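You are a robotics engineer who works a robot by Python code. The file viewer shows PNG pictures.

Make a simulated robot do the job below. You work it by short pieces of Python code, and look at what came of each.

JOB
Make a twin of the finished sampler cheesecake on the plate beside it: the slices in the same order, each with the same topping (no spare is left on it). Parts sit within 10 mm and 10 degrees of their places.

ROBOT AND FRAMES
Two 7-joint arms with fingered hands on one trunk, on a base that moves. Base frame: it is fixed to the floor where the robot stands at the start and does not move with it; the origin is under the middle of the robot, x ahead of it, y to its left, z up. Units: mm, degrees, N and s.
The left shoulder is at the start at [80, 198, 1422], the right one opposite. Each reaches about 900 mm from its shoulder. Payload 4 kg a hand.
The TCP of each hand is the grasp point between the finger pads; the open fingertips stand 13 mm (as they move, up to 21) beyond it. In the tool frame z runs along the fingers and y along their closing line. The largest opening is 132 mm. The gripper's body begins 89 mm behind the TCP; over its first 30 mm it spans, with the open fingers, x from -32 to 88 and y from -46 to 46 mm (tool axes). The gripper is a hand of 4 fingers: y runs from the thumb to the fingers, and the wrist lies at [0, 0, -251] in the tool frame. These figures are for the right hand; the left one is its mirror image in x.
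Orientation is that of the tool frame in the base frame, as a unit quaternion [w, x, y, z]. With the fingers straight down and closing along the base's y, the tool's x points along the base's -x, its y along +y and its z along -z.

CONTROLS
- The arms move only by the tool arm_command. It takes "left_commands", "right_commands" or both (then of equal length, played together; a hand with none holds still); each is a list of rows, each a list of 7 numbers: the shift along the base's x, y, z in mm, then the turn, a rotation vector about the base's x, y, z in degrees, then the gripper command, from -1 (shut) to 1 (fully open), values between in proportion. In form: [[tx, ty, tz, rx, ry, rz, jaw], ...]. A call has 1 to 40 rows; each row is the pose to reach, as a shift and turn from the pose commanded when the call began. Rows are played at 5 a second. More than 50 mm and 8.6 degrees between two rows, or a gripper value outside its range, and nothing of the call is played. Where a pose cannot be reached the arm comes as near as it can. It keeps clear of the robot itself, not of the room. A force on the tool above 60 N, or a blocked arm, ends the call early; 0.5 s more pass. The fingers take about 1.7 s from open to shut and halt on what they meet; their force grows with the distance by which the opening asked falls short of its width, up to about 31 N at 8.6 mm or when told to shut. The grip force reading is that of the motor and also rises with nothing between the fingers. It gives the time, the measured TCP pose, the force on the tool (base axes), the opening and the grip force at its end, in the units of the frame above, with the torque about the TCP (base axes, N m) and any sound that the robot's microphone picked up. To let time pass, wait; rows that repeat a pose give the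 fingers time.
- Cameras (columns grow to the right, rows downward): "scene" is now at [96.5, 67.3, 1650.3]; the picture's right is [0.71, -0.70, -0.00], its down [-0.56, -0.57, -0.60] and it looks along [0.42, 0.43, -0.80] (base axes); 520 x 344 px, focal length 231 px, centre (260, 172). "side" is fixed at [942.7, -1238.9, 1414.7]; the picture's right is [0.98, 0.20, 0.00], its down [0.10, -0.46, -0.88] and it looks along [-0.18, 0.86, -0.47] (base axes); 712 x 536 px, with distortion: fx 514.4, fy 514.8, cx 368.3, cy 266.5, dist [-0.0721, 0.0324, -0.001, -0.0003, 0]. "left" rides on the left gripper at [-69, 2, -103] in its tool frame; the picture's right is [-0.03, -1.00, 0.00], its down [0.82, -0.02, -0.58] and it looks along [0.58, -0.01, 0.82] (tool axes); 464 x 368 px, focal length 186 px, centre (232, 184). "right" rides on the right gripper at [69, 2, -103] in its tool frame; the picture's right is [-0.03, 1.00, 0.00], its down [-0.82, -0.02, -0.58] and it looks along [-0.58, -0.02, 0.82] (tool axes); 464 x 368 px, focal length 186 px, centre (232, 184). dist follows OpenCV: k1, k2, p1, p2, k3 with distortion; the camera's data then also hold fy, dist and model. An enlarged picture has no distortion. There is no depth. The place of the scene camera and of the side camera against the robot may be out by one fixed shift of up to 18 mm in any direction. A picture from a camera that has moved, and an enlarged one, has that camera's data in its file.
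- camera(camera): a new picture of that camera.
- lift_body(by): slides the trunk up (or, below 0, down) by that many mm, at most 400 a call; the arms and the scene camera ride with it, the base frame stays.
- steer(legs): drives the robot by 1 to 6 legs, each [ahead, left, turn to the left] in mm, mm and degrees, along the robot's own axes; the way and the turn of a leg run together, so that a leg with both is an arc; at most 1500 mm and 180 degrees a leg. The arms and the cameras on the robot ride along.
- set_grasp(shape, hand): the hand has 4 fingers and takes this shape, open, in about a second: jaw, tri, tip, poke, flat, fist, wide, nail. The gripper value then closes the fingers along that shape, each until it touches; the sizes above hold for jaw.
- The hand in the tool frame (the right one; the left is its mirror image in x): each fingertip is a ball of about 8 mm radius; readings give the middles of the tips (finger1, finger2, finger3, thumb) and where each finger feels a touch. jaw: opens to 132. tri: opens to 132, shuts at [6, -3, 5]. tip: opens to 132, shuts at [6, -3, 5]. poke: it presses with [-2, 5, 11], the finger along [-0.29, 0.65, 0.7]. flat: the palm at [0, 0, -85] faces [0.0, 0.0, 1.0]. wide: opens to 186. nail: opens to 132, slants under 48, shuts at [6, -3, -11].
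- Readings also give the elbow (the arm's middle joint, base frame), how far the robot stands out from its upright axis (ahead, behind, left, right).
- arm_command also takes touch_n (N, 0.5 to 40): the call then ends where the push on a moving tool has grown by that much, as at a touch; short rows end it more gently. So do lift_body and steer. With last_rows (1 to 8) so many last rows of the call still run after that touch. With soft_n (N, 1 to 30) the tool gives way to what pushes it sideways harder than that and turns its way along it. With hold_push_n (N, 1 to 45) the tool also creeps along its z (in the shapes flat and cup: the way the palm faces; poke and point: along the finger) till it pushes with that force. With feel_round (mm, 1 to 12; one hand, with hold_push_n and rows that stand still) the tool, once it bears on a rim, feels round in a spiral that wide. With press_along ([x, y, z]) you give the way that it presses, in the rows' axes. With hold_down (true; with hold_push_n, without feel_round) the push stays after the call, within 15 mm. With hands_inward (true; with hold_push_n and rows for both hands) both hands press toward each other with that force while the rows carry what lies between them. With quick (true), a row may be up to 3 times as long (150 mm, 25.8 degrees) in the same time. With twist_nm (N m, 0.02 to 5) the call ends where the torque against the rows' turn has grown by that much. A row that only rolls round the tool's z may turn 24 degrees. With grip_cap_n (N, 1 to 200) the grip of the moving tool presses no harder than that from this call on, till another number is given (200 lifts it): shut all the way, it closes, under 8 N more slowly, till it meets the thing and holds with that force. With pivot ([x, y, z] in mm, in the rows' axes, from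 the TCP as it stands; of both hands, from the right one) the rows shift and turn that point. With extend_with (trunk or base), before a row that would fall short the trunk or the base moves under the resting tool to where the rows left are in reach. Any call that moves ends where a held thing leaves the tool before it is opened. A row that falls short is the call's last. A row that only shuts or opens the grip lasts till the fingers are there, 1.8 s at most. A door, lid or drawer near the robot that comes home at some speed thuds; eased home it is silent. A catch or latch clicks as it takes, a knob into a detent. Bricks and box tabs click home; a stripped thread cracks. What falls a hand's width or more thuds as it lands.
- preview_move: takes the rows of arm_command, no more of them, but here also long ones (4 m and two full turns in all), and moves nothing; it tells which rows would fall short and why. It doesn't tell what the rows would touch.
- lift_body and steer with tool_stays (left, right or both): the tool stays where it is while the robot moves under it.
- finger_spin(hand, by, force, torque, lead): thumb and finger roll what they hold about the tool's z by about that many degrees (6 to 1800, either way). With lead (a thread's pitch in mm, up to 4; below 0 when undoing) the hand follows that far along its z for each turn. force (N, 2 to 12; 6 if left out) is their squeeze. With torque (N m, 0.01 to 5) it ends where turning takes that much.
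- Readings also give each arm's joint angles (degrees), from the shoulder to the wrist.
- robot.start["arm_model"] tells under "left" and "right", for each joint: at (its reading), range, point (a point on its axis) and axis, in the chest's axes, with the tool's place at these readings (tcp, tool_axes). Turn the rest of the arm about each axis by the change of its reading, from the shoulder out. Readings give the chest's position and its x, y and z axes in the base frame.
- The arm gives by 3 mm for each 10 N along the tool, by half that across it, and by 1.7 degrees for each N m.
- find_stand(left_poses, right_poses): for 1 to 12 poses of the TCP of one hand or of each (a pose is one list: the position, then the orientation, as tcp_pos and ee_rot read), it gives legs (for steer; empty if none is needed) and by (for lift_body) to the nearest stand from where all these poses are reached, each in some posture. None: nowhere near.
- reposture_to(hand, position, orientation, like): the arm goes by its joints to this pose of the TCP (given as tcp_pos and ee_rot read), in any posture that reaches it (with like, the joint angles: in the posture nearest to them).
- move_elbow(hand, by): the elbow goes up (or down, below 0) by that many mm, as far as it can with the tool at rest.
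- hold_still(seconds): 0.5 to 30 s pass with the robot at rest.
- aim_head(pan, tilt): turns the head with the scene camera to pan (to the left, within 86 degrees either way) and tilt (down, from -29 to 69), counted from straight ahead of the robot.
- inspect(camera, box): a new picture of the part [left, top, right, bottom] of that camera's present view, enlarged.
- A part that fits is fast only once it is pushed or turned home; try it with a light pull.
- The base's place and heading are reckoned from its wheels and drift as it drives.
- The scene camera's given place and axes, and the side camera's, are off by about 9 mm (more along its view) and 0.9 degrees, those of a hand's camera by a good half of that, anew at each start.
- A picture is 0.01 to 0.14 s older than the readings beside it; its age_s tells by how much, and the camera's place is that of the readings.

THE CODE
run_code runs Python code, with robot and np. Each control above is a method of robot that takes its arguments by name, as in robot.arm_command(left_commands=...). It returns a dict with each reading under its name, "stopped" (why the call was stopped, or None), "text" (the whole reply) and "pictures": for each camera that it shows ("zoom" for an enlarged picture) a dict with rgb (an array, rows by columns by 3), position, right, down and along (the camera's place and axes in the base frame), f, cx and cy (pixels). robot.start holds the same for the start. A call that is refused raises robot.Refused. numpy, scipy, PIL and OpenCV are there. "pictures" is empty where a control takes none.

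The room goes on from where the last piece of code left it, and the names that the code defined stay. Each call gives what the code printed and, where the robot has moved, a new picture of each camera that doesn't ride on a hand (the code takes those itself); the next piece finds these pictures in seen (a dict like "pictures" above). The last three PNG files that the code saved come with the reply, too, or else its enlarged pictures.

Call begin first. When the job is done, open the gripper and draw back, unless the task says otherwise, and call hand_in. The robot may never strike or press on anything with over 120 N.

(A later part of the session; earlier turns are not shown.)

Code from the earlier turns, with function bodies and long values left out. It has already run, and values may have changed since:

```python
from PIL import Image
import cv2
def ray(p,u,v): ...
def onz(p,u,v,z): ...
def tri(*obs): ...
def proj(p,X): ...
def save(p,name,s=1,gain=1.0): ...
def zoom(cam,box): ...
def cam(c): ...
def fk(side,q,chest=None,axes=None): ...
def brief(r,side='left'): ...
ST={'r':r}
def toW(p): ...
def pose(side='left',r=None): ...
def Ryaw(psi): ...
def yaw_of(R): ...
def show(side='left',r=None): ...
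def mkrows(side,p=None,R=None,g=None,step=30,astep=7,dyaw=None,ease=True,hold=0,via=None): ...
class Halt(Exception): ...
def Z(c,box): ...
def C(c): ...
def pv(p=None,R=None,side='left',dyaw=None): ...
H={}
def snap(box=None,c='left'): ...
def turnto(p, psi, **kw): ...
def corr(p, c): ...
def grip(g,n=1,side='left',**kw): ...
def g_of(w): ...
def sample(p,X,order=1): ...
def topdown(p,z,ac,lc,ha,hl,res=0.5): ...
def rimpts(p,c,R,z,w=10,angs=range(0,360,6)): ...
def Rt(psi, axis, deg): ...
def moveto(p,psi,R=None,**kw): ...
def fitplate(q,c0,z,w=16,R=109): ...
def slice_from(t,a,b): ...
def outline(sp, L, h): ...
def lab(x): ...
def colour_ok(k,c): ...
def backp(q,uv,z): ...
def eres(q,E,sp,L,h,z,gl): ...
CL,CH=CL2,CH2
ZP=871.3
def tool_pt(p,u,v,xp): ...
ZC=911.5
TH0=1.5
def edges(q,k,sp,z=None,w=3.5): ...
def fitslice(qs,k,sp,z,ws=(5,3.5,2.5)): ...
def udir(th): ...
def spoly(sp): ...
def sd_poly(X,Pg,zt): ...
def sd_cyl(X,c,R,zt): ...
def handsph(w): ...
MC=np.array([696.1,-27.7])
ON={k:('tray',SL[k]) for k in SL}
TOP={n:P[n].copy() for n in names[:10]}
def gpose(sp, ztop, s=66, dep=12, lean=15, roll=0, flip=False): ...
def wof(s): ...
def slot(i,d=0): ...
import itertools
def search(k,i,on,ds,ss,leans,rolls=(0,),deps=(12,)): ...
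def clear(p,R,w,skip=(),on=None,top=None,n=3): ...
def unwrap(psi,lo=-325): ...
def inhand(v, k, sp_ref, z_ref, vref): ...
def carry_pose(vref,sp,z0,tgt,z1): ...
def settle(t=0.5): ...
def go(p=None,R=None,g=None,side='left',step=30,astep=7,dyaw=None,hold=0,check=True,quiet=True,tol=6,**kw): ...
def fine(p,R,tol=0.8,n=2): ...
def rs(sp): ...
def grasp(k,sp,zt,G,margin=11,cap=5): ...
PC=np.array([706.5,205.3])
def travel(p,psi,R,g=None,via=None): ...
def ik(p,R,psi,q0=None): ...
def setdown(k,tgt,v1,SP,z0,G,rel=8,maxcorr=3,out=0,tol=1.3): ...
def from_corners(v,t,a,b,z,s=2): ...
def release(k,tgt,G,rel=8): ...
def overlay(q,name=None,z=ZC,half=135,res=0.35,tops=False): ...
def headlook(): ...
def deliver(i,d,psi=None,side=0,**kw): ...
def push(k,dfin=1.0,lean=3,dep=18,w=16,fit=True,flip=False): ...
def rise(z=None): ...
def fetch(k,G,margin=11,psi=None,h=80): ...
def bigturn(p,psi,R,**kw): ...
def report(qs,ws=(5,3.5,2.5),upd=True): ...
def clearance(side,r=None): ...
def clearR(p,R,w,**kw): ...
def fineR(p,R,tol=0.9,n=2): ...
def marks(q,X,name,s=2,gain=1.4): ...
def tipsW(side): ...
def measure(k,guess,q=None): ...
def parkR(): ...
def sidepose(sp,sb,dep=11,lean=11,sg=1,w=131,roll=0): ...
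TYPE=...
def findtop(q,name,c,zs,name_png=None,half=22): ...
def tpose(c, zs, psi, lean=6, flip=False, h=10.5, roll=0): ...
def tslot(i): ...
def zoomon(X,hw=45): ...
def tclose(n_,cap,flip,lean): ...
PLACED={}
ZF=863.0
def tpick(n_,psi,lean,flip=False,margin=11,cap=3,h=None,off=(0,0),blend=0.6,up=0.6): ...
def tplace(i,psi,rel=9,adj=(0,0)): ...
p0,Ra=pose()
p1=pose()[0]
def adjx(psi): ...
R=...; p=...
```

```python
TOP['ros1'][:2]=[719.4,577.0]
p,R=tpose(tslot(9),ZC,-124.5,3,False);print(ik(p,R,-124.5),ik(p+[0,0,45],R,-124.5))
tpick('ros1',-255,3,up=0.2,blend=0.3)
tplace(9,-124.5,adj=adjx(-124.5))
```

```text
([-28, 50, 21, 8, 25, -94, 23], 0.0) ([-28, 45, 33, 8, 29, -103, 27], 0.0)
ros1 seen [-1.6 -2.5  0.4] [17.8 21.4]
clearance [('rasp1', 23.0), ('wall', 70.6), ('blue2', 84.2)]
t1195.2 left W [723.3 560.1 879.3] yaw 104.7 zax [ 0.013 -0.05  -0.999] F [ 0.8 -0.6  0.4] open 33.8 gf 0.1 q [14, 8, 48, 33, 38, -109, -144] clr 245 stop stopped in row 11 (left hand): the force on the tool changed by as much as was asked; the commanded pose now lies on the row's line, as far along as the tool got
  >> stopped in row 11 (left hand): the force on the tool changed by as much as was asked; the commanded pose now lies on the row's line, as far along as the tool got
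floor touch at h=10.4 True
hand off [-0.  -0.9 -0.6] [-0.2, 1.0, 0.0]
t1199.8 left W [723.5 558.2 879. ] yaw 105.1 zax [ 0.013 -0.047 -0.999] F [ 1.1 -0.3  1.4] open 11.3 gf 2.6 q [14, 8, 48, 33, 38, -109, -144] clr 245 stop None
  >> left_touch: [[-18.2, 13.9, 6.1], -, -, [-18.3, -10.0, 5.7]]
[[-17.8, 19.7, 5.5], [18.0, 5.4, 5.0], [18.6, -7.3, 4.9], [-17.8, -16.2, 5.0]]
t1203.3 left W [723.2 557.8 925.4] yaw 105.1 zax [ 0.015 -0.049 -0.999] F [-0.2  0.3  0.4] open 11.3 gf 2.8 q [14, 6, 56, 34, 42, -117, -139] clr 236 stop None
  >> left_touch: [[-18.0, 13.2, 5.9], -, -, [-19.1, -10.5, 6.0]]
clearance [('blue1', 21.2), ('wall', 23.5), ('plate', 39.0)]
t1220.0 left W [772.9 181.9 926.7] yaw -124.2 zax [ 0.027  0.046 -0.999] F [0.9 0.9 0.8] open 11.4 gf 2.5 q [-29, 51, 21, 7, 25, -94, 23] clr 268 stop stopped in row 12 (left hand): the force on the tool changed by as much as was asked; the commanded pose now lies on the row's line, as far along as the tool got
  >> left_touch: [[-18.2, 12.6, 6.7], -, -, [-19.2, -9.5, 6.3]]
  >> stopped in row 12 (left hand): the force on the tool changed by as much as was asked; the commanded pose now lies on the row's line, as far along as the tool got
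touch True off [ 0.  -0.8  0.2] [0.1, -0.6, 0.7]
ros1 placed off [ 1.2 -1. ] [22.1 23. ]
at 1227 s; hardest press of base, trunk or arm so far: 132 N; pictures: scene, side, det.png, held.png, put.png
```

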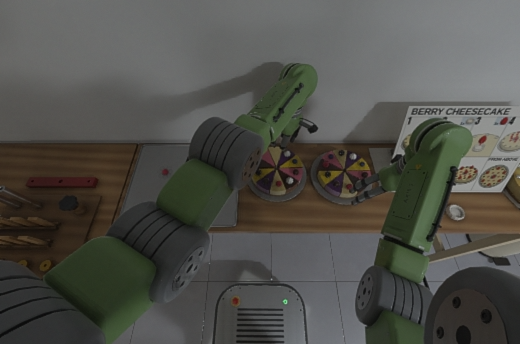

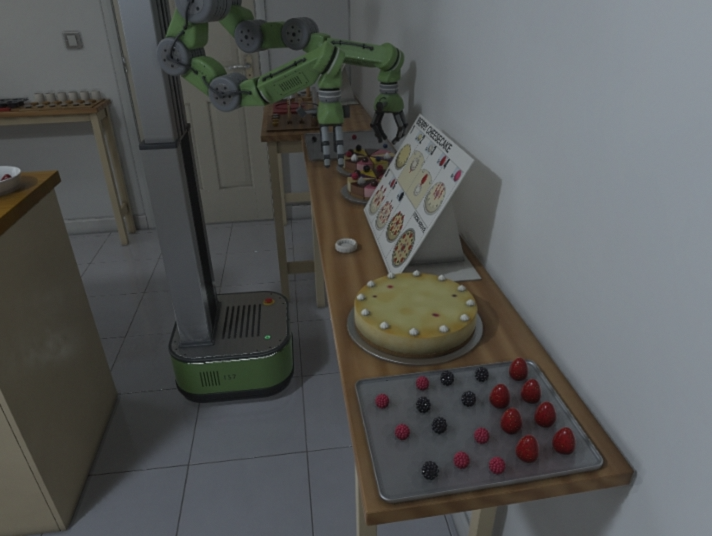

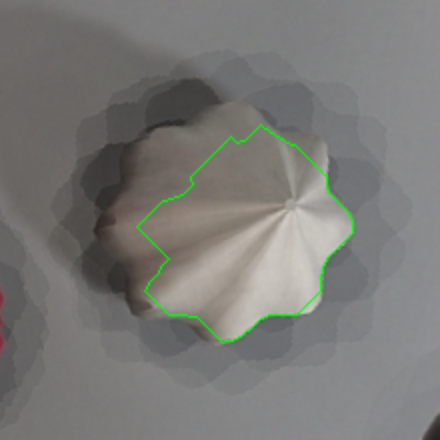

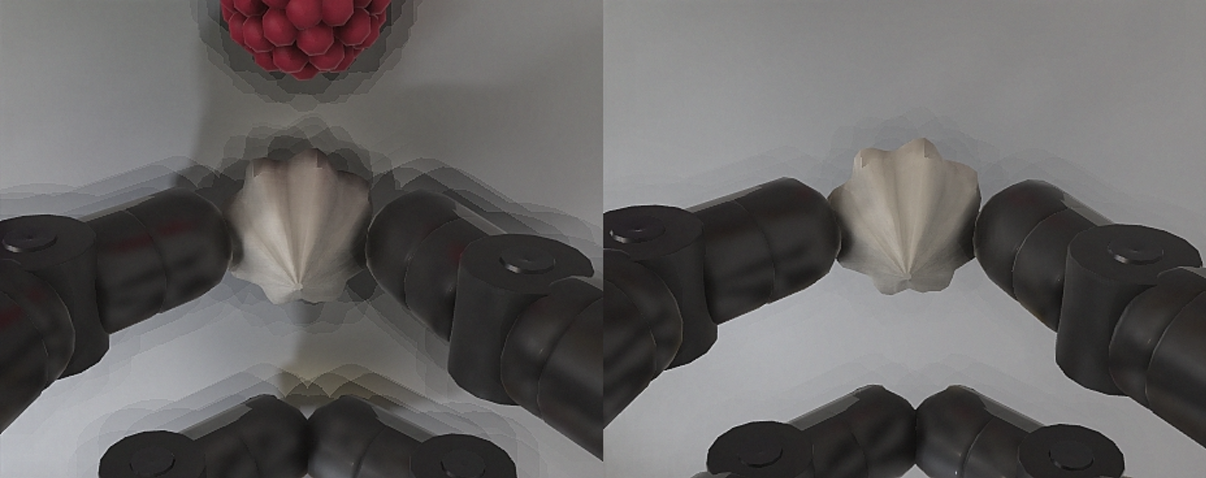

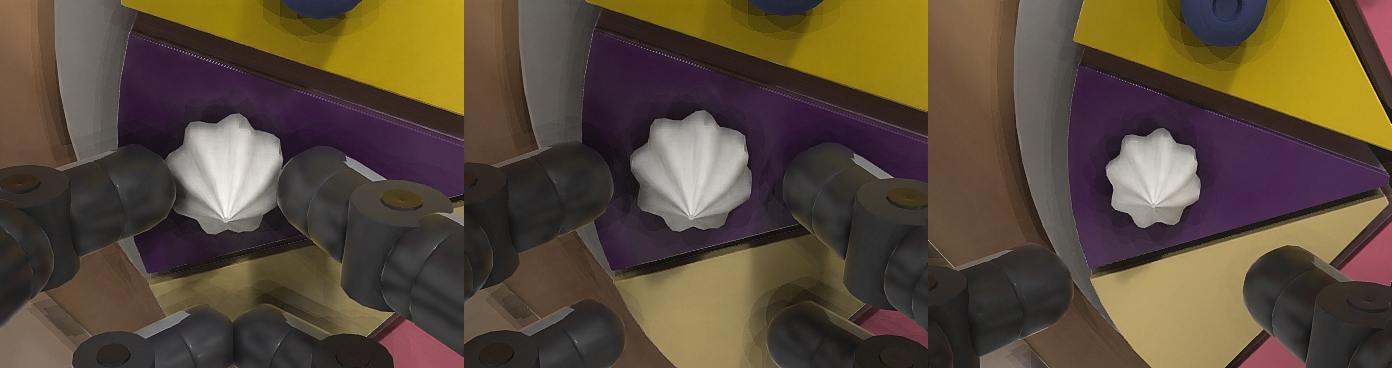

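```python
p,R=tpose(TOP['black1'],ZF,-160,18,True);print(ik(p+[0,0,45],R,-160))
tpick('black1',-160,18,flip=True)
H_=ST['top'];p0,Ra=pose();c=np.array([670,530,ZF+11]);p,R=tpose(c,ZF,-160,18,True);p[2]=H_['p'][2]
go(p+[0,0,40],R);go(p+[0,0,7],R,step=8,touch_n=2);go(p+[0,0,-7],R,step=1,touch_n=1.5);print('touch',ST['stop'] is not None,(pose()[0]-p).round(1))
if not ST['stop']: raise Halt('no touch')
p0,Ra=pose();grip(g_of(32),n=3);settle();go(p0+[0,0,24],Ra,step=5);go(p0+[0,0,50],Ra,step=12)
P_,ev,vi=findtop(corr(zoomon(c),CL),'black1',c,ZF);print(P_.round(1),ev);TOP['black1']=P_;Image.fromarray(cv2.resize(vi,None,fx=2,fy=2)).save('det.png')
```

```text
([25, -17, 60, 59, 92, -183, -2], 0.0)
black1 seen [-1.5  0.6  1.2] [21.3 25. ]
clearance [('rasp1', 129.8), ('wall', 190.2), ('blue2', 240.4)]
t1242.3 left W [529.7 596.  884.8] yaw -160.1 zax [-0.289 -0.104 -0.952] F [-0.4 -0.   1.4] open 33.6 gf 0.0 q [25, -24, 85, 23, 44, -127, -50] clr 168 stop stopped in row 11 (left hand): the force on the tool changed by as much as was asked; the commanded pose now lies on the row's line, as far along as the tool got
  >> left_touch: [-, [22.8, 23.2, 14.0], [22.6, -23.3, 14.4], -]
  >> stopped in row 11 (left hand): the force on the tool changed by as much as was asked; the commanded pose now lies on the row's line, as far along as the tool got
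floor touch at h=12.2 True
hand off [-0.4 -0.9  1. ] [-0.2, 0.2, 0.6]
t1247.9 left W [528.3 594.8 886.9] yaw -159.6 zax [-0.29  -0.113 -0.95 ] F [-0.7 -0.2  0.9] open 2.5 gf 3.3 q [25, -25, 85, 23, 44, -127, -50] clr 167 stop None
  >> left_touch: [-, [19.0, 11.8, 4.5], [18.1, -9.7, 4.4], -]
[[-17.8, 8.7, 4.8], [17.9, 19.0, 4.6], [17.9, -15.9, 5.2], [-18.4, -4.2, 5.1]]
t1251.6 left W [528.4 595.2 931.2] yaw -159.5 zax [-0.288 -0.115 -0.951] F [-0.7  0.2 -0.5] open 2.5 gf 2.7 q [25, -28, 95, 21, 49, -135, -45] clr 163 stop None
  >> left_touch: [-, [18.7, 12.5, 4.9], [18.1, -9.6, 5.2], -]
t1259.2 left W [654.8 525.3 884.5] yaw -160.3 zax [-0.293 -0.111 -0.95 ] F [-1.1 -0.2  0.7] open 2.8 gf 3.3 q [11, 9, 62, 10, 45, -122, -40] clr 247 stop stopped in row 12 (left hand): the force on the tool changed by as much as was asked; the commanded pose now lies on the row's line, as far along as the tool got
  >> left_touch: [-, [19.4, 11.5, 5.2], [18.5, -9.5, 5.7], -]
  >> stopped in row 12 (left hand): the force on the tool changed by as much as was asked; the commanded pose now lies on the row's line, as far along as the tool got
touch True [-0.7  0.7 -2.3]
[670.6 530.6 874. ] [21.2 22.5]
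at 1266 s; hardest press of base, trunk or arm so far: 132 N; pictures: scene, side, held.png, det.png
```

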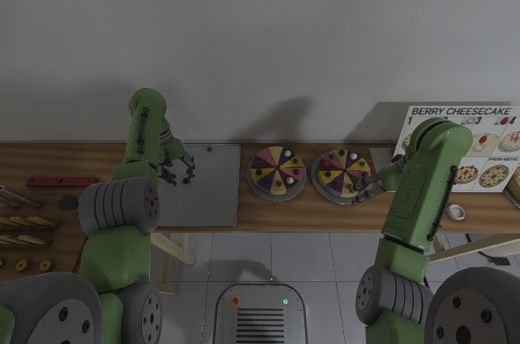

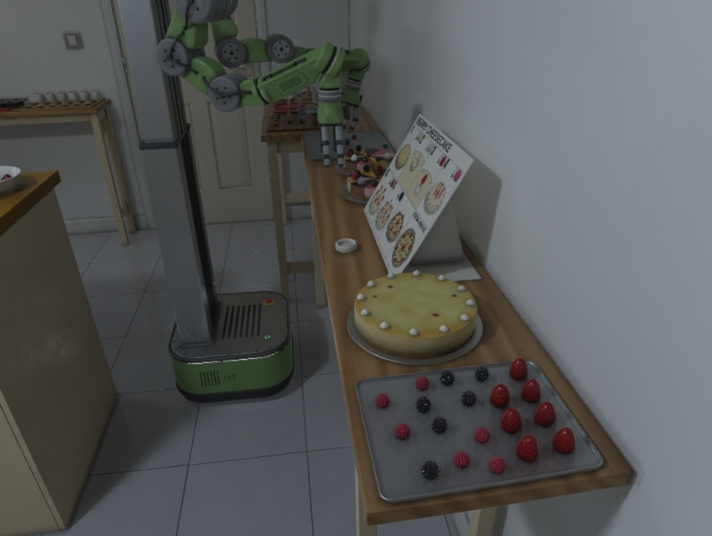

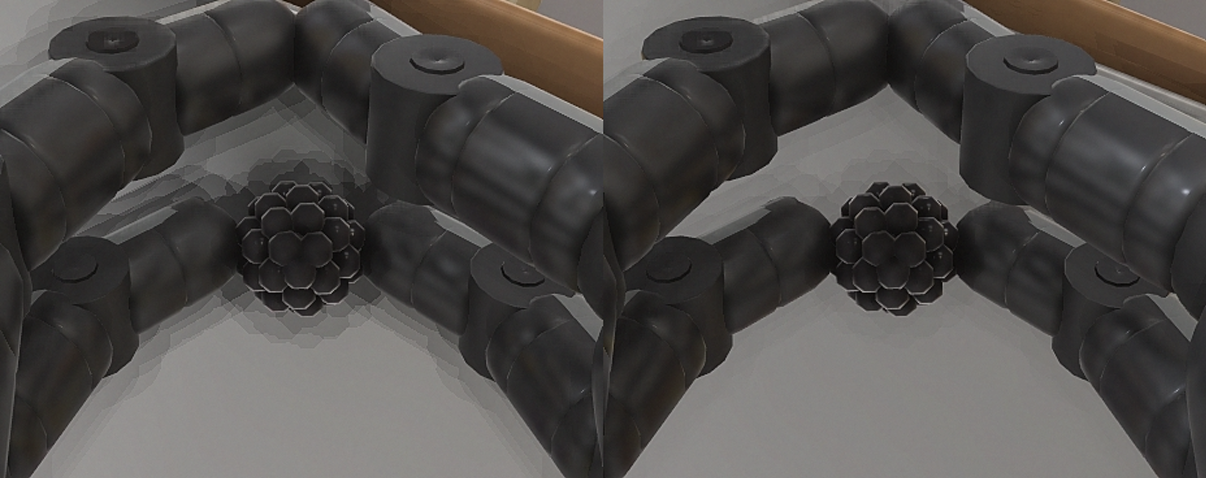

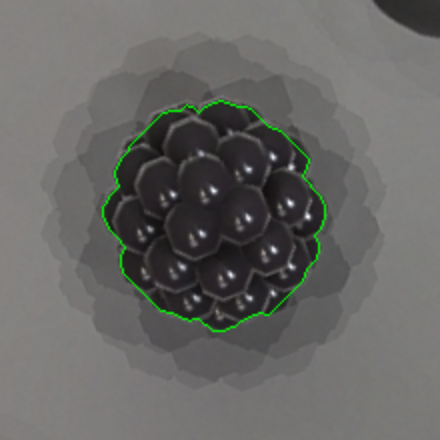

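```python
tpick('black1',-130,3,blend=0.7)
tplace(0,-88.5,adj=adjx(-88.5))
```

```text
black1 seen [0.1 0.5 0. ] [21.2 23.7]
clearance [('rasp1', 30.5), ('blue2', 97.4), ('wall', 115.6)]
t1280.8 left W [683.  544.3 879.4] yaw -130.1 zax [ 0.03   0.035 -0.999] F [ 1.  -0.7  0.2] open 33.6 gf 0.1 q [10, -11, 76, 20, 29, -100, -20] clr 191 stop stopped in row 11 (left hand): the force on the tool changed by as much as was asked; the commanded pose now lies on the row's line, as far along as the tool got
  >> stopped in row 11 (left hand): the force on the tool changed by as much as was asked; the commanded pose now lies on the row's line, as far along as the tool got
floor touch at h=10.6 True
hand off [-0.1 -0.3  0.6] [0.0, -0.2, 0.4]
t1285.5 left W [681.8 544.3 880.7] yaw -130.1 zax [ 0.03   0.043 -0.999] F [-0.4  0.3 -0.5] open 9.5 gf 2.3 q [10, -11, 76, 20, 28, -100, -20] clr 191 stop None
  >> left_touch: [[-17.8, 13.1, 4.4], -, -, [-18.4, -10.1, 5.0]]
[[-17.7, 18.9, 4.9], [18.1, 5.8, 5.6], [17.4, -6.4, 5.4], [-18.4, -16.2, 4.9]]
t1289.2 left W [681.5 543.2 925.8] yaw -129.7 zax [ 0.029  0.045 -0.999] F [ 1.  -0.2  1.3] open 9.5 gf 2.6 q [10, -14, 84, 20, 32, -107, -16] clr 190 stop None
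  >> left_touch: [[-18.4, 13.2, 5.2], -, -, [-18.8, -10.4, 4.7]]
clearance [('ros1', 21.4), ('wall', 22.8), ('plate', 40.7)]
t1300.9 left W [774.  224.9 926.8] yaw -88.5 zax [-0.001  0.053 -0.999] F [ 0.2 -0.2 -0.5] open 9.5 gf 2.9 q [-25, 44, 32, 4, 26, -97, 56] clr 273 stop stopped in row 14 (left hand): the force on the tool changed by as much as was asked; the commanded pose now lies on the row's line, as far along as the tool got
  >> left_touch: [[-17.7, 12.7, 4.7], -, -, [-19.9, -10.1, 4.6]]
  >> stopped in row 14 (left hand): the force on the tool changed by as much as was asked; the commanded pose now lies on the row's line, as far along as the tool got
touch True off [ 0.6 -1.4 -3.1] [-0.3, -0.1, 1.3]
black1 placed off [2.3 0.7] [20.9 23.5]
at 1308 s; hardest press of base, trunk or arm so far: 132 N; pictures: scene, side, det.png, held.png, put.png
```

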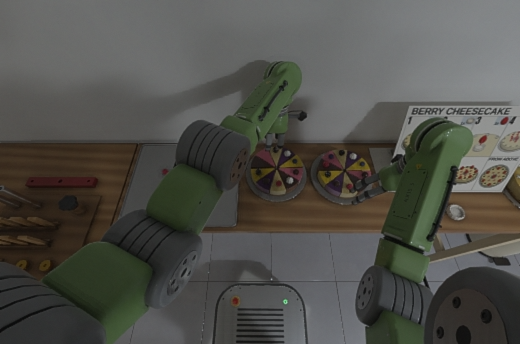

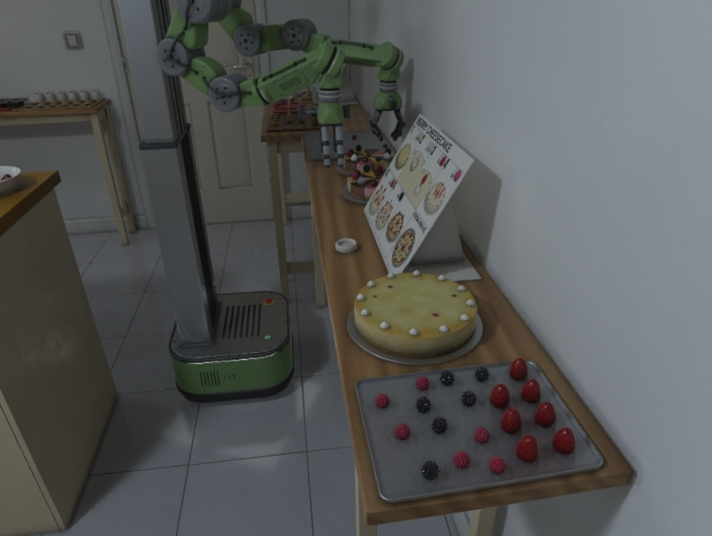

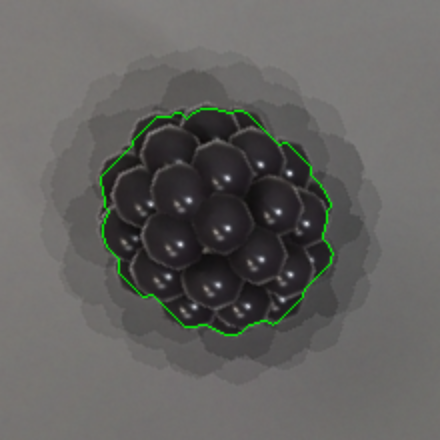

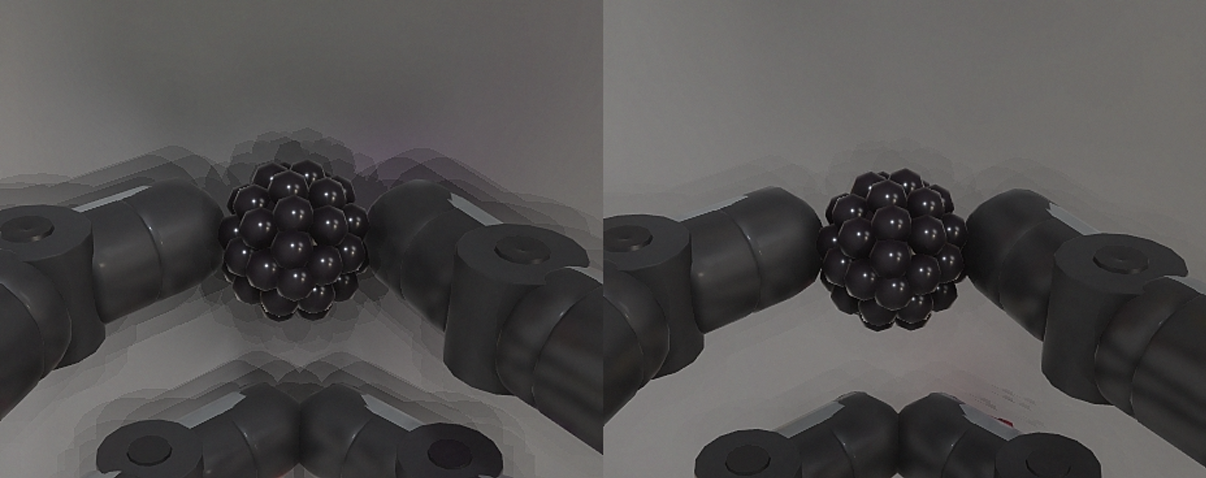

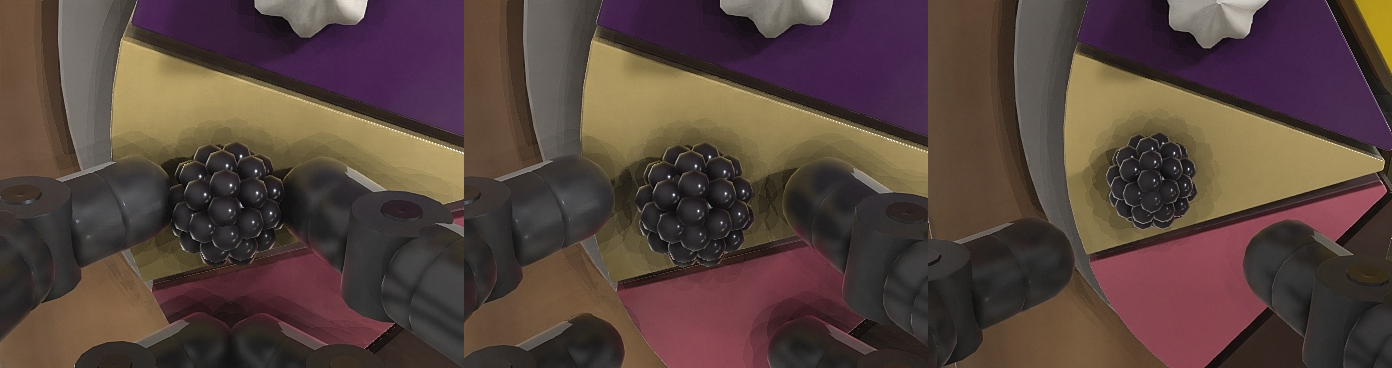

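```python
p,R=tpose(TOP['blue2'],ZF,-180,-1,True);print(clear(p,R,29,skip=('blue2','floor')))
tpick('blue2',-180,-1,flip=True,up=0.2)
tplace(1,-232.5,adj=adjx(-232.5)*0.7)
```

```text
[('wall', 9.5), ('rasp1', 110.8), ('plate', 112.1)]
blue2 seen [0.1 0.3 0.7] [18.1 22.3]
clearance [('wall', 9.4), ('rasp1', 110.6), ('plate', 112.3)]
t1327.1 left W [795.6 462.2 879.8] yaw 179.8 zax [ 0.018  0.001 -1.   ] F [-0.3 -0.3  0.9] open 29.4 gf 0.1 q [0, 29, 37, 16, 29, -96, -62] clr 297 stop stopped in row 11 (left hand): the force on the tool changed by as much as was asked; the commanded pose now lies on the row's line, as far along as the tool got
  >> left_touch: [[-22.7, 22.3, 15.0], -, -, -]
  >> stopped in row 11 (left hand): the force on the tool changed by as much as was asked; the commanded pose now lies on the row's line, as far along as the tool got
floor touch at h=12.2 True
hand off [-0.9 -1.5 -0.8] [0.4, 0.4, 0.9]
t1331.7 left W [793.7 460.1 879.4] yaw -179.6 zax [ 0.017 -0.009 -1.   ] F [-0.7 -0.6  0.6] open 3.4 gf 3.1 q [1, 29, 37, 16, 30, -96, -61] clr 297 stop None
  >> left_touch: [-, [16.8, 9.5, 4.5], [16.7, -7.7, 5.2], -]
[[-18.2, 6.1, 5.2], [17.7, 15.3, 4.3], [17.8, -13.9, 4.4], [-18.5, -6.9, 5.0]]
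t1335.4 left W [792.8 459.7 925.8] yaw -179.7 zax [ 0.017 -0.005 -1.   ] F [-1.1  0.2  0. ] open 3.4 gf 3.2 q [0, 25, 47, 15, 33, -104, -57] clr 286 stop None
  >> left_touch: [-, [17.0, 9.3, 5.1], [16.5, -7.9, 4.7], -]
clearance [('black2', 14.2), ('black1', 18.8), ('plate', 40.0)]
t1351.7 left W [749.4 258.7 925.5] yaw 127.2 zax [ 0.015 -0.014 -1.   ] F [-0.6 -0.2  1. ] open 3.4 gf 3.4 q [-21, 21, 49, 19, 34, -106, -88] clr 251 stop stopped in row 12 (left hand): the force on the tool changed by as much as was asked; the commanded pose now lies on the row's line, as far along as the tool got
  >> left_touch: [-, [17.3, 9.1, 4.5], [16.5, -7.5, 4.5], -]
  >> stopped in row 12 (left hand): the force on the tool changed by as much as was asked; the commanded pose now lies on the row's line, as far along as the tool got
touch True off [-0.2 -1.3 -1.5] [-0.4, 0.2, 0.2]
blue2 placed off [-2.4  0.8] [18.4 22.5]
at 1358 s; hardest press of base, trunk or arm so far: 132 N; pictures: scene, side, det.png, held.png, put.png
```

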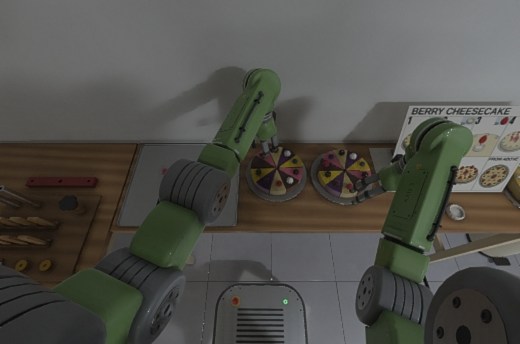

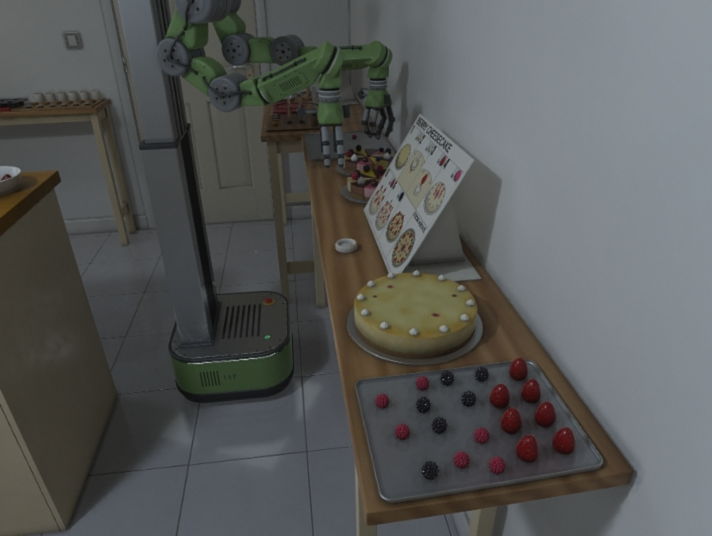

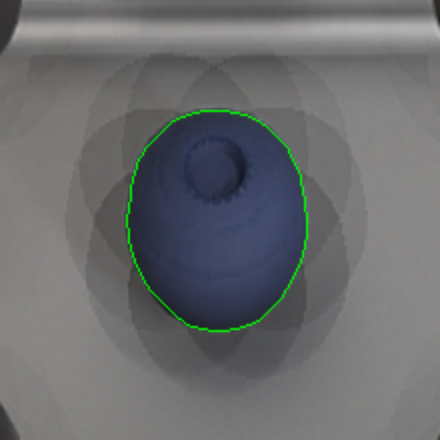

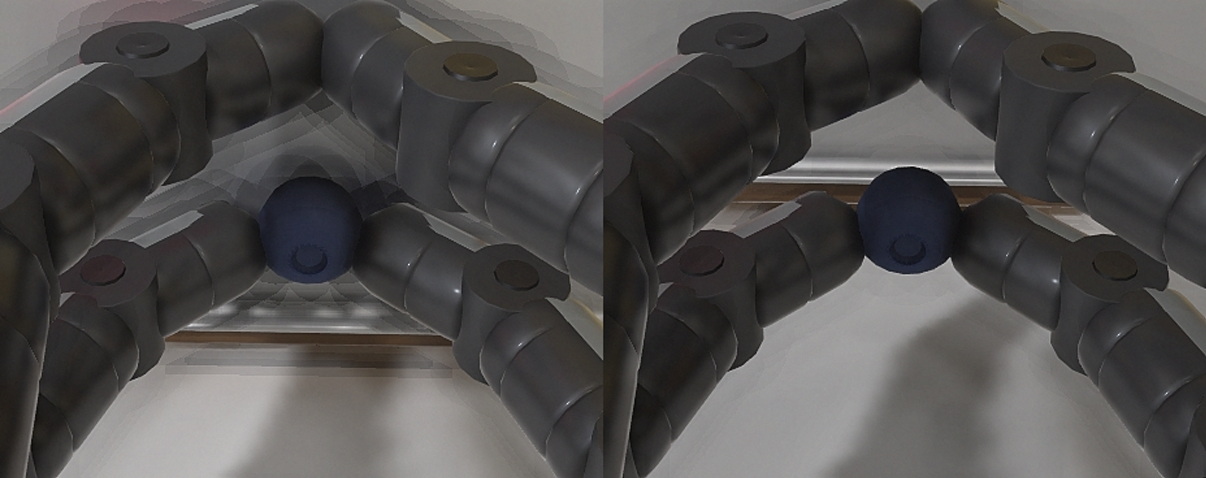

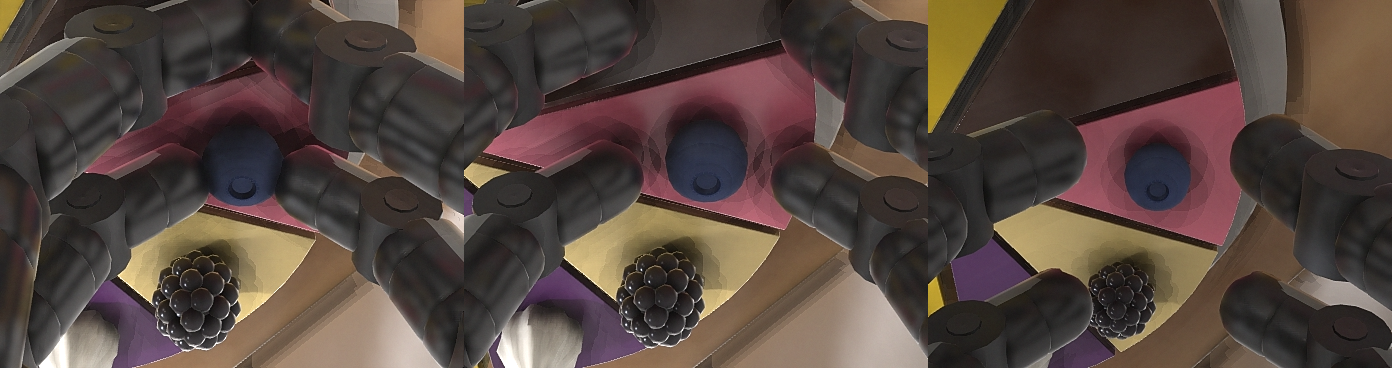

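```python
TOP['blue2'][:2]+=[-2.4,0.8];TOP['black2'][:2]+=[-2.1,0.9]
out=[]
for ps,le in itertools.product(range(-250,-150,10),(20,26,32,38)):
    p,R=tpose(tslot(2),ZC,ps,le,False,h=11.5)
    c1=min(clear(p,R,w,skip=('rasp1',)+tuple(ON),n=1)[0][::-1] for w in (0,20,30));out.append((c1,ps,le))
for o in sorted(out,key=lambda t:-t[0][0])[:8]: print(o)
for o in sorted([o for o in out if o[2]<=26],key=lambda t:-t[0][0])[:4]: print(o)
```

```text
((6.2, 'blue2'), -210, 38)
((5.6, 'blue2'), -200, 38)
((4.6, 'blue2'), -190, 38)
((4.5, 'blue2'), -170, 38)
((4.3, 'black2'), -220, 38)
((4.0, 'blue2'), -180, 38)
((3.5, 'blue2'), -160, 32)
((3.4, 'blue2'), -160, 38)
((2.6, 'blue2'), -160, 26)
((0.7, 'blue2'), -160, 20)
((-0.9, 'blue2'), -220, 26)
((-1.1, 'blue2'), -170, 26)
at 1358 s; hardest press of base, trunk or arm so far: 132 N; pictures: none, as the robot has not moved
```

```python
p,R=tpose(TOP['rasp1'],ZF,-180,35,False);print(clear(p,R,32,skip=('rasp1',)),ik(p,R,-180),ik(p+[0,0,85],R,-180))
p,R=tpose(TOP['rasp1'],ZF,-230,35,False);print(ik(p,R,-230),ik(p+[0,0,85],R,-230))
p,R=tpose(TOP['rasp1'],ZF,-130,35,False);print(ik(p,R,-130),ik(p+[0,0,85],R,-130))
p,R=tpose(tslot(2),ZC,-205,35,False);print(clear(p,R,30,skip=('rasp1',)+tuple(ON)),ik(p,R,-205),ik(p+[0,0,45],R,-205))
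p,R=tpose([665,450],940,-180,35,False);print(ik(p,R,-180))
```

```text
[('floor', 1.6), ('wall', 106.0), ('plate', 242.9)] ([25, -27, 70, 43, 35, -65, -104], 0.0) ([25, -29, 73, 57, 39, -82, -93], 0.0)
([34, 0, 61, 20, 64, -95, -152], 0.0) ([34, -5, 69, 31, 71, -110, -137], 0.0)
([8, -23, 70, 38, -6, -71, -21], 0.0) ([8, -25, 74, 52, 3, -88, -21], 0.0)
[('blue2', 7.6), ('black2', 13.3), ('black1', 24.8)] ([-20, -25, 72, 47, 23, -70, -77], 0.0) ([-20, -25, 74, 54, 26, -79, -73], 0.0)
([-1, -44, 67, 80, 23, -81, -66], 0.0)
at 1358 s; hardest press of base, trunk or arm so far: 132 N; pictures: none, as the robot has not moved
```

```python
SAFE=980
tpick('rasp1',-205,35,up=0.5)
tplace(2,-205,rel=8)
```

```text
rasp1 seen [ 1.3 -0.8  1.5] [20.9 32.3]
clearance [('wall', 98.0), ('plate', 248.9), ('yA', 262.7)]
t1372.5 left W [721.1 604.2 888.5] yaw 155.0 zax [ 0.518 -0.245 -0.82 ] F [ 0.1  0.7 -0.2] open 32.9 gf 0.1 q [31, -14, 59, 44, 54, -83, -128] clr 175 stop stopped in row 10 (left hand): the force on the tool changed by as much as was asked; the commanded pose now lies on the row's line, as far along as the tool got
  >> stopped in row 10 (left hand): the force on the tool changed by as much as was asked; the commanded pose now lies on the row's line, as far along as the tool got
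floor touch at h=11.2 True
hand off [-0.7 -1.6 -0.2] [0.2, -0.9, -0.5]
t1377.1 left W [721.1 604.  888.9] yaw 154.5 zax [ 0.517 -0.243 -0.821] F [ 0.1 -0.7 -0.7] open 11.8 gf 3.2 q [31, -14, 59, 44, 54, -83, -128] clr 175 stop None
  >> left_touch: [[-18.5, 10.1, 4.9], -, -, [-20.1, -10.5, 3.5]]
[[-18.1, 16.0, 4.8], [18.4, 6.6, 5.2], [18.1, -7.8, 4.6], [-17.9, -17.2, 5.6]]
t1380.7 left W [719.4 605.4 932.3] yaw 154.6 zax [ 0.515 -0.242 -0.822] F [-0.4 -0.1  1.1] open 11.8 gf 3.3 q [31, -18, 66, 47, 56, -90, -122] clr 170 stop None
  >> left_touch: [[-19.6, 10.3, 5.1], -, -, [-20.8, -11.5, 5.1]]
clearance [('blue2', 7.3), ('black2', 13.2), ('black1', 25.0)]
t1394.5 left W [735.9 264.6 935.4] yaw 155.2 zax [ 0.518 -0.24  -0.821] F [-0.3 -0.4  1. ] open 10.9 gf 3.5 q [-20, -23, 67, 52, 23, -72, -76] clr 219 stop stopped in row 14 (left hand): the force on the tool changed by as much as was asked; the commanded pose now lies on the row's line, as far along as the tool got
  >> left_touch: [[-20.0, 11.0, 6.1], -, -, [-20.0, -11.2, 3.6]]
  >> stopped in row 14 (left hand): the force on the tool changed by as much as was asked; the commanded pose now lies on the row's line, as far along as the tool got
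touch True off [-0.7 -0.4 -1. ] [-0.5, -0.2, 1.2]
rasp1 placed off [ 1.1 -0.4] [23.2 38.5]
at 1401 s; hardest press of base, trunk or arm so far: 132 N; pictures: scene, side, det.png, held.png, put.png
```

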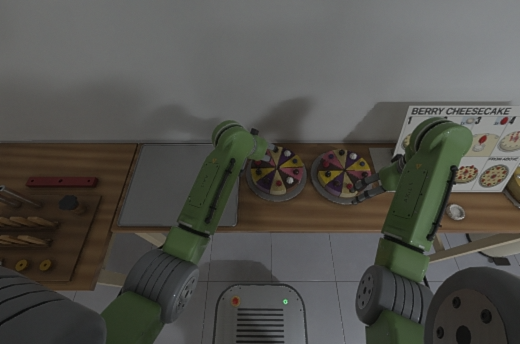

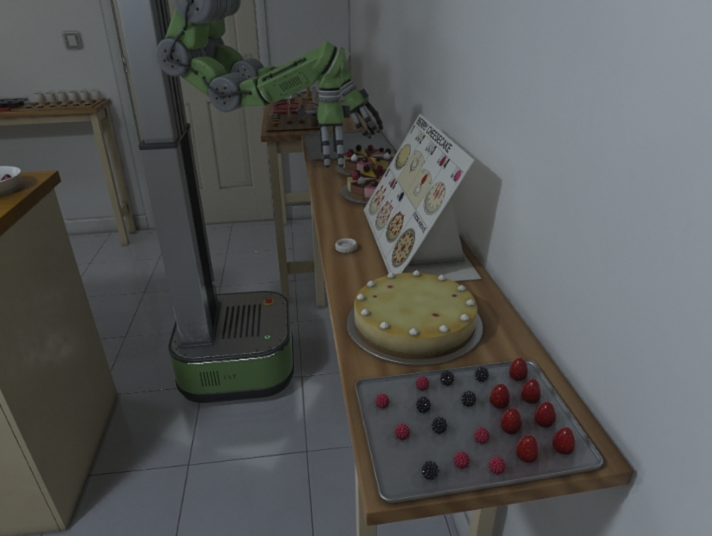

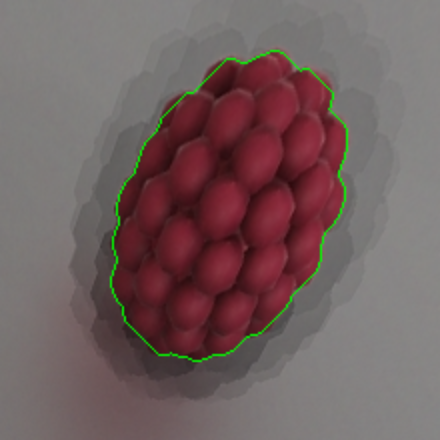

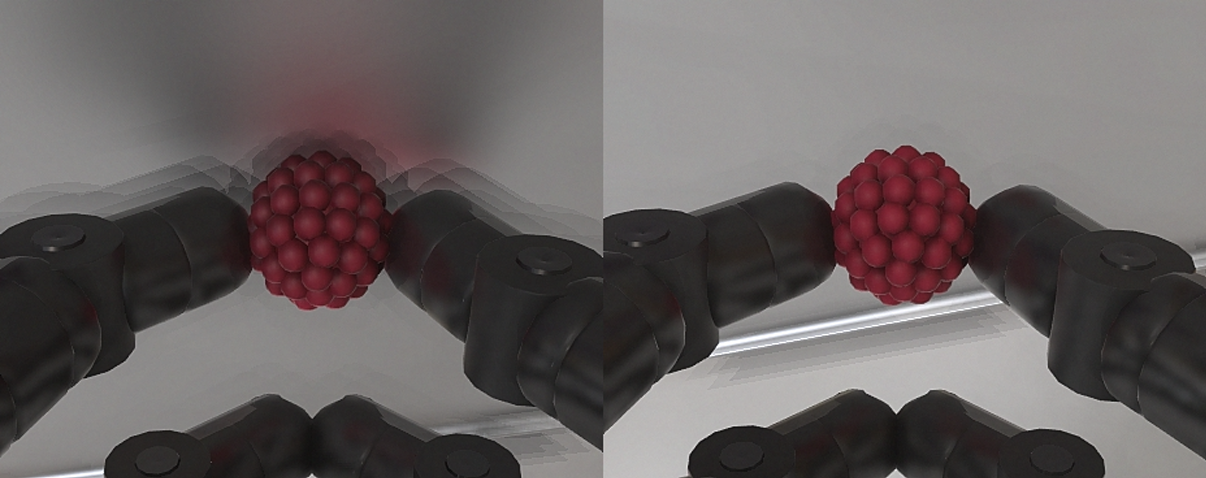

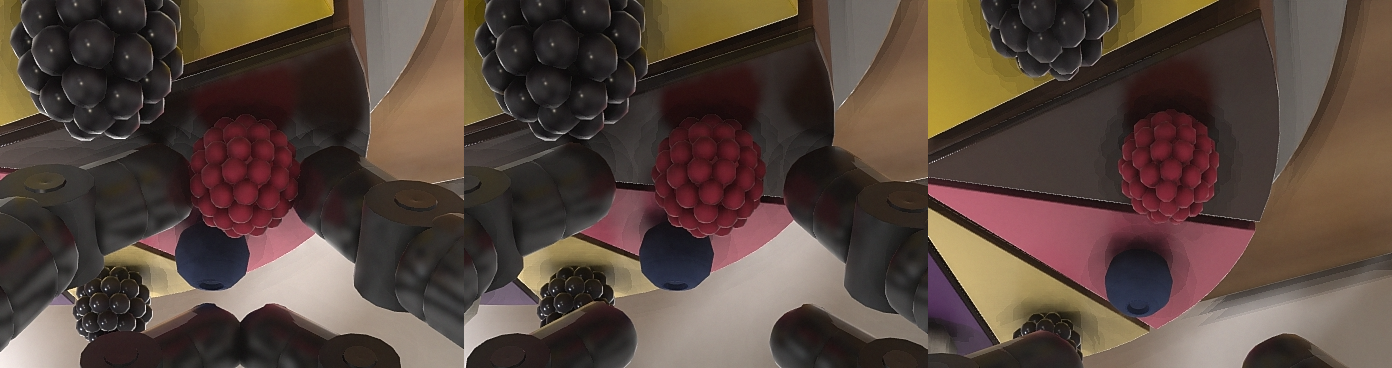

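```python
rise(1000)
moveto([735,205,1035],-180,Rt(-180,[0,1,0],0),g=1)
VF=snap([115,0,350,186]);qf=corr(VF,CL);save(VF,'top',2,1.45)
print('plate',fitplate(corr(snap(),CL),PC,ZP,w=6,R=110))
for n_,i in sorted(PLACED.items(),key=lambda t:t[1]):
    P_,ev,vi=findtop(qf,n_,tslot(i),ZC);print(i,n_,None if P_ is None else (P_-tslot(i))[:2].round(1),ev)
go([650,400,1020]);go([620,560,1010],quiet=False)
go([555,-130,1000],side='right',quiet=False)
hq=corr(Z('scene',[235,135,385,215]),CH);save(hq,'both',2,1.5)
print('twin plate',fitplate(hq,PC,ZP,w=6,R=110),'model plate',fitplate(corr(H['model'],CH),MC,ZP,w=8,R=110))
report(headlook(),upd=False)
def ringview(q,c):
    im=np.clip(topdown(q,ZC+9,c[0],c[1],115,115,0.35)*1.5,0,255).astype(np.uint8).copy()
    for i in range(10):
        d=udir(TH0+36*i)*67;cv2.circle(im,(int((115-d[1])/0.35),int((115-d[0])/0.35)),3,(0,255,0),-1)
    return im
Image.fromarray(np.hstack([ringview(headlook(),PC),ringview(corr(Z('scene',[298,138,385,212]),CH),MC)])).save('cmp.png')
```

```text
plate (array([702.2, 200.4, 104.1]), 4, np.float64(0.02))
0 black1 [-0.3  1.7] [20.8 23.6]
1 blue2 [-2.6  1.3] [18.6 21.6]
2 rasp1 [-2.5  2.2] [20.4 22.5]
3 black2 [-2.7  0.2] [21.2 23. ]
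4 choc1 [-0.1 -0.4] [21.2 22.5]
5 rasp2 [ 0.2 -2.3] [20.6 21. ]
6 ros2 [ 0.2 -0.3] [21.8 22.1]
7 choc2 [-0.7  2.2] [21.2 24.9]
8 blue1 [-0.5  0.9] [18.6 20.2]
9 ros1 [ 0.5 -0.8] [21.  23.8]
t1411.4 left W [ 621.5  560.  1007.6] yaw -179.8 zax [ 0.002  0.002 -1.   ] F [ 0.4 -0.1  0.4] open 131.5 gf 0.1 q [15, -29, 94, 41, 50, -134, -56] clr 175 stop None
t1413.7 right W [ 554.7 -131.6 1000.6] yaw -0.4 zax [-0.    -0.002 -1.   ] F [-0.6  0.1  1.1] open 131.8 gf 0.0 q [32, -28, 77, 65, 119, 149, -2] clr 157 stop None
twin plate (array([706.1, 205.7, 109.6]), 36, np.float64(0.11)) model plate (array([697.1, -28.7, 109.7]), 35, np.float64(0.08))
cB 0 radial 0.8 side 1.5 (point 1.4) turn 0.1 [17, 17, 6] 0.07
cA 5 radial 1.6 side -1.2 (point -1.3) turn 0.1 [15, 17, 0] 0.06
yA 3 radial 2.8 side 1.2 (point 0.7) turn 0.6 [17, 13, 10] 0.1
yB 8 radial 2.4 side 0.1 (point -0.9) turn 1.0 [13, 17, 10] 0.08
bA 6 radial -1.2 side -2.9 (point -1.8) turn -1.1 [12, 17, 10] 0.82
bB 2 radial 2.7 side 0.4 (point -2.2) turn 2.6 [7, 9, 9] 0.26
pA 1 radial 2.4 side 1.1 (point 1.9) turn -0.9 [17, 17, 10] 0.1
pB 7 radial 1.2 side -1.2 (point -1.3) turn 0.1 [13, 17, 10] 0.09
at 1414 s; hardest press of base, trunk or arm so far: 132 N; pictures: scene, side, top.png, both.png, cmp.png
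```

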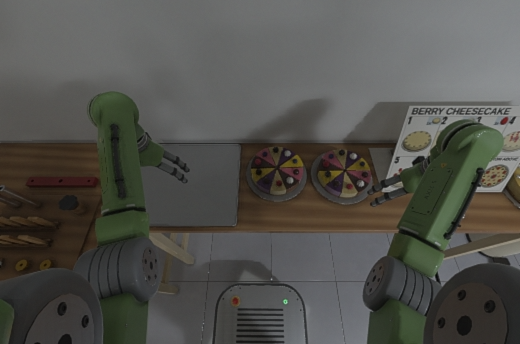

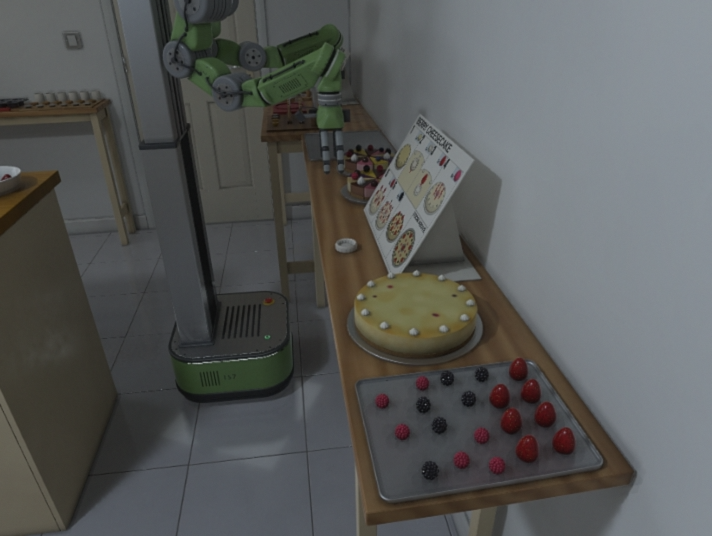

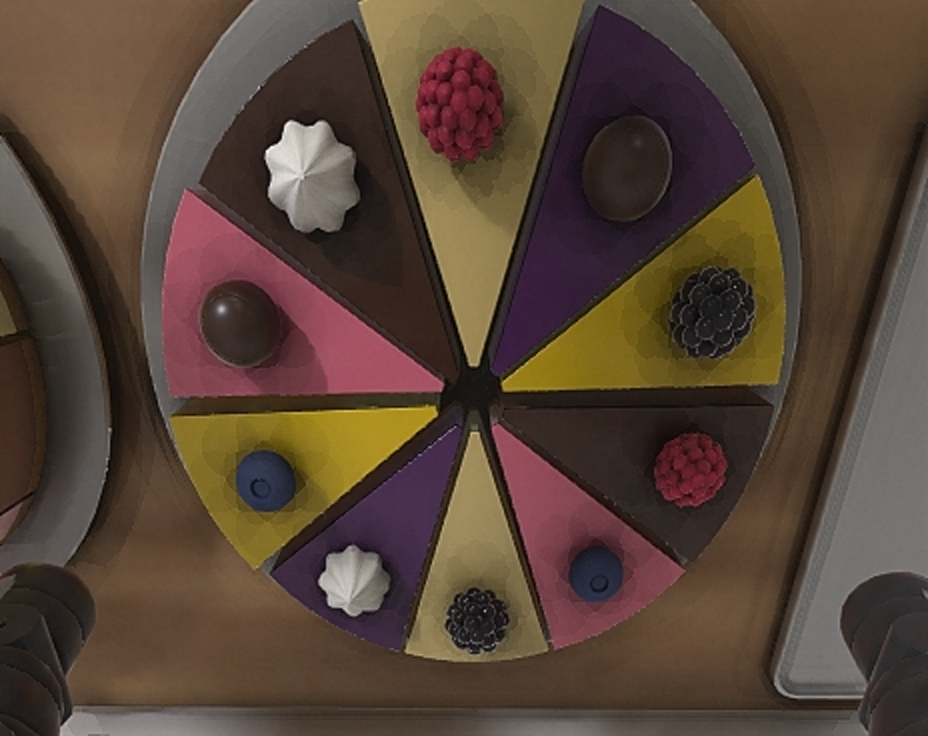

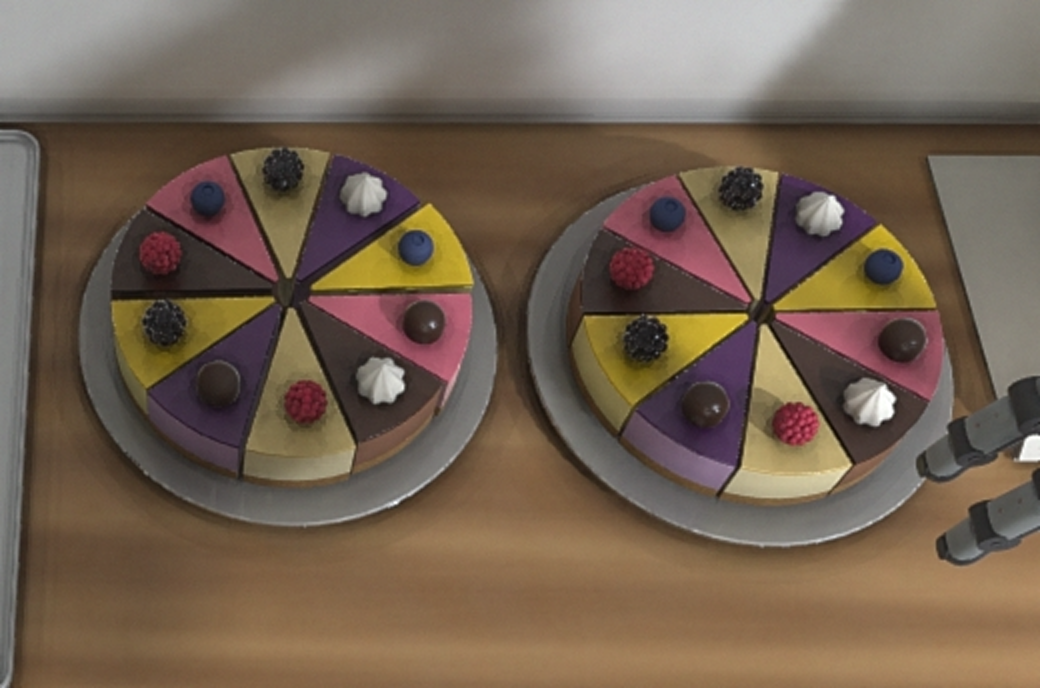

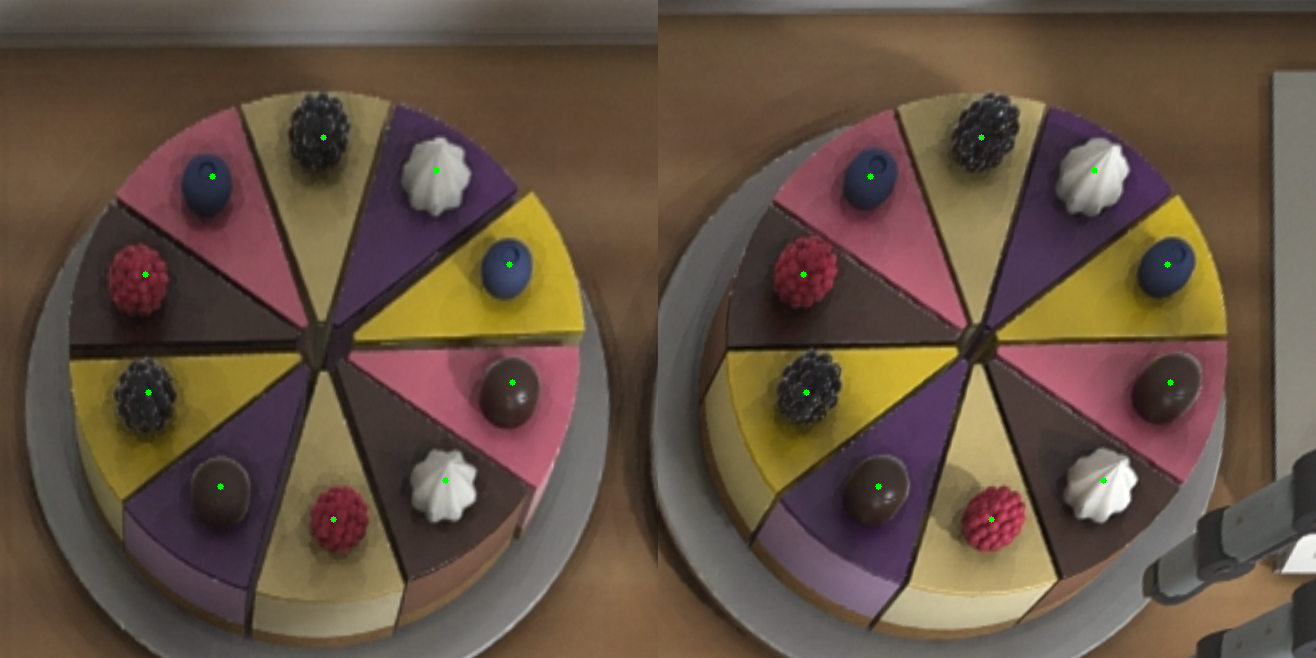

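```python
a_=ringview(headlook(),PC);r=robot.hold_still(seconds=5);ST['r']=r;b_=ringview(headlook(),PC)
d=np.abs(cv2.GaussianBlur(a_.astype(np.float32),(0,0),2)-cv2.GaussianBlur(b_.astype(np.float32),(0,0),2))
print(d.mean().round(2),d.max().round(1),r['left_opening'],r['right_opening'])
print([l for l in r['text'].split('\n') if 'hardest' in l or 'leant' in l])
save(zoom('side',[310,120,410,215]),'sidez',1.3,1.5)
```

```text
0.66 17.2 131.5 131.8
['hardest press of base, trunk or arm so far: 132 N']
at 1419 s; hardest press of base, trunk or arm so far: 132 N; pictures: scene, side, sidez.png
```

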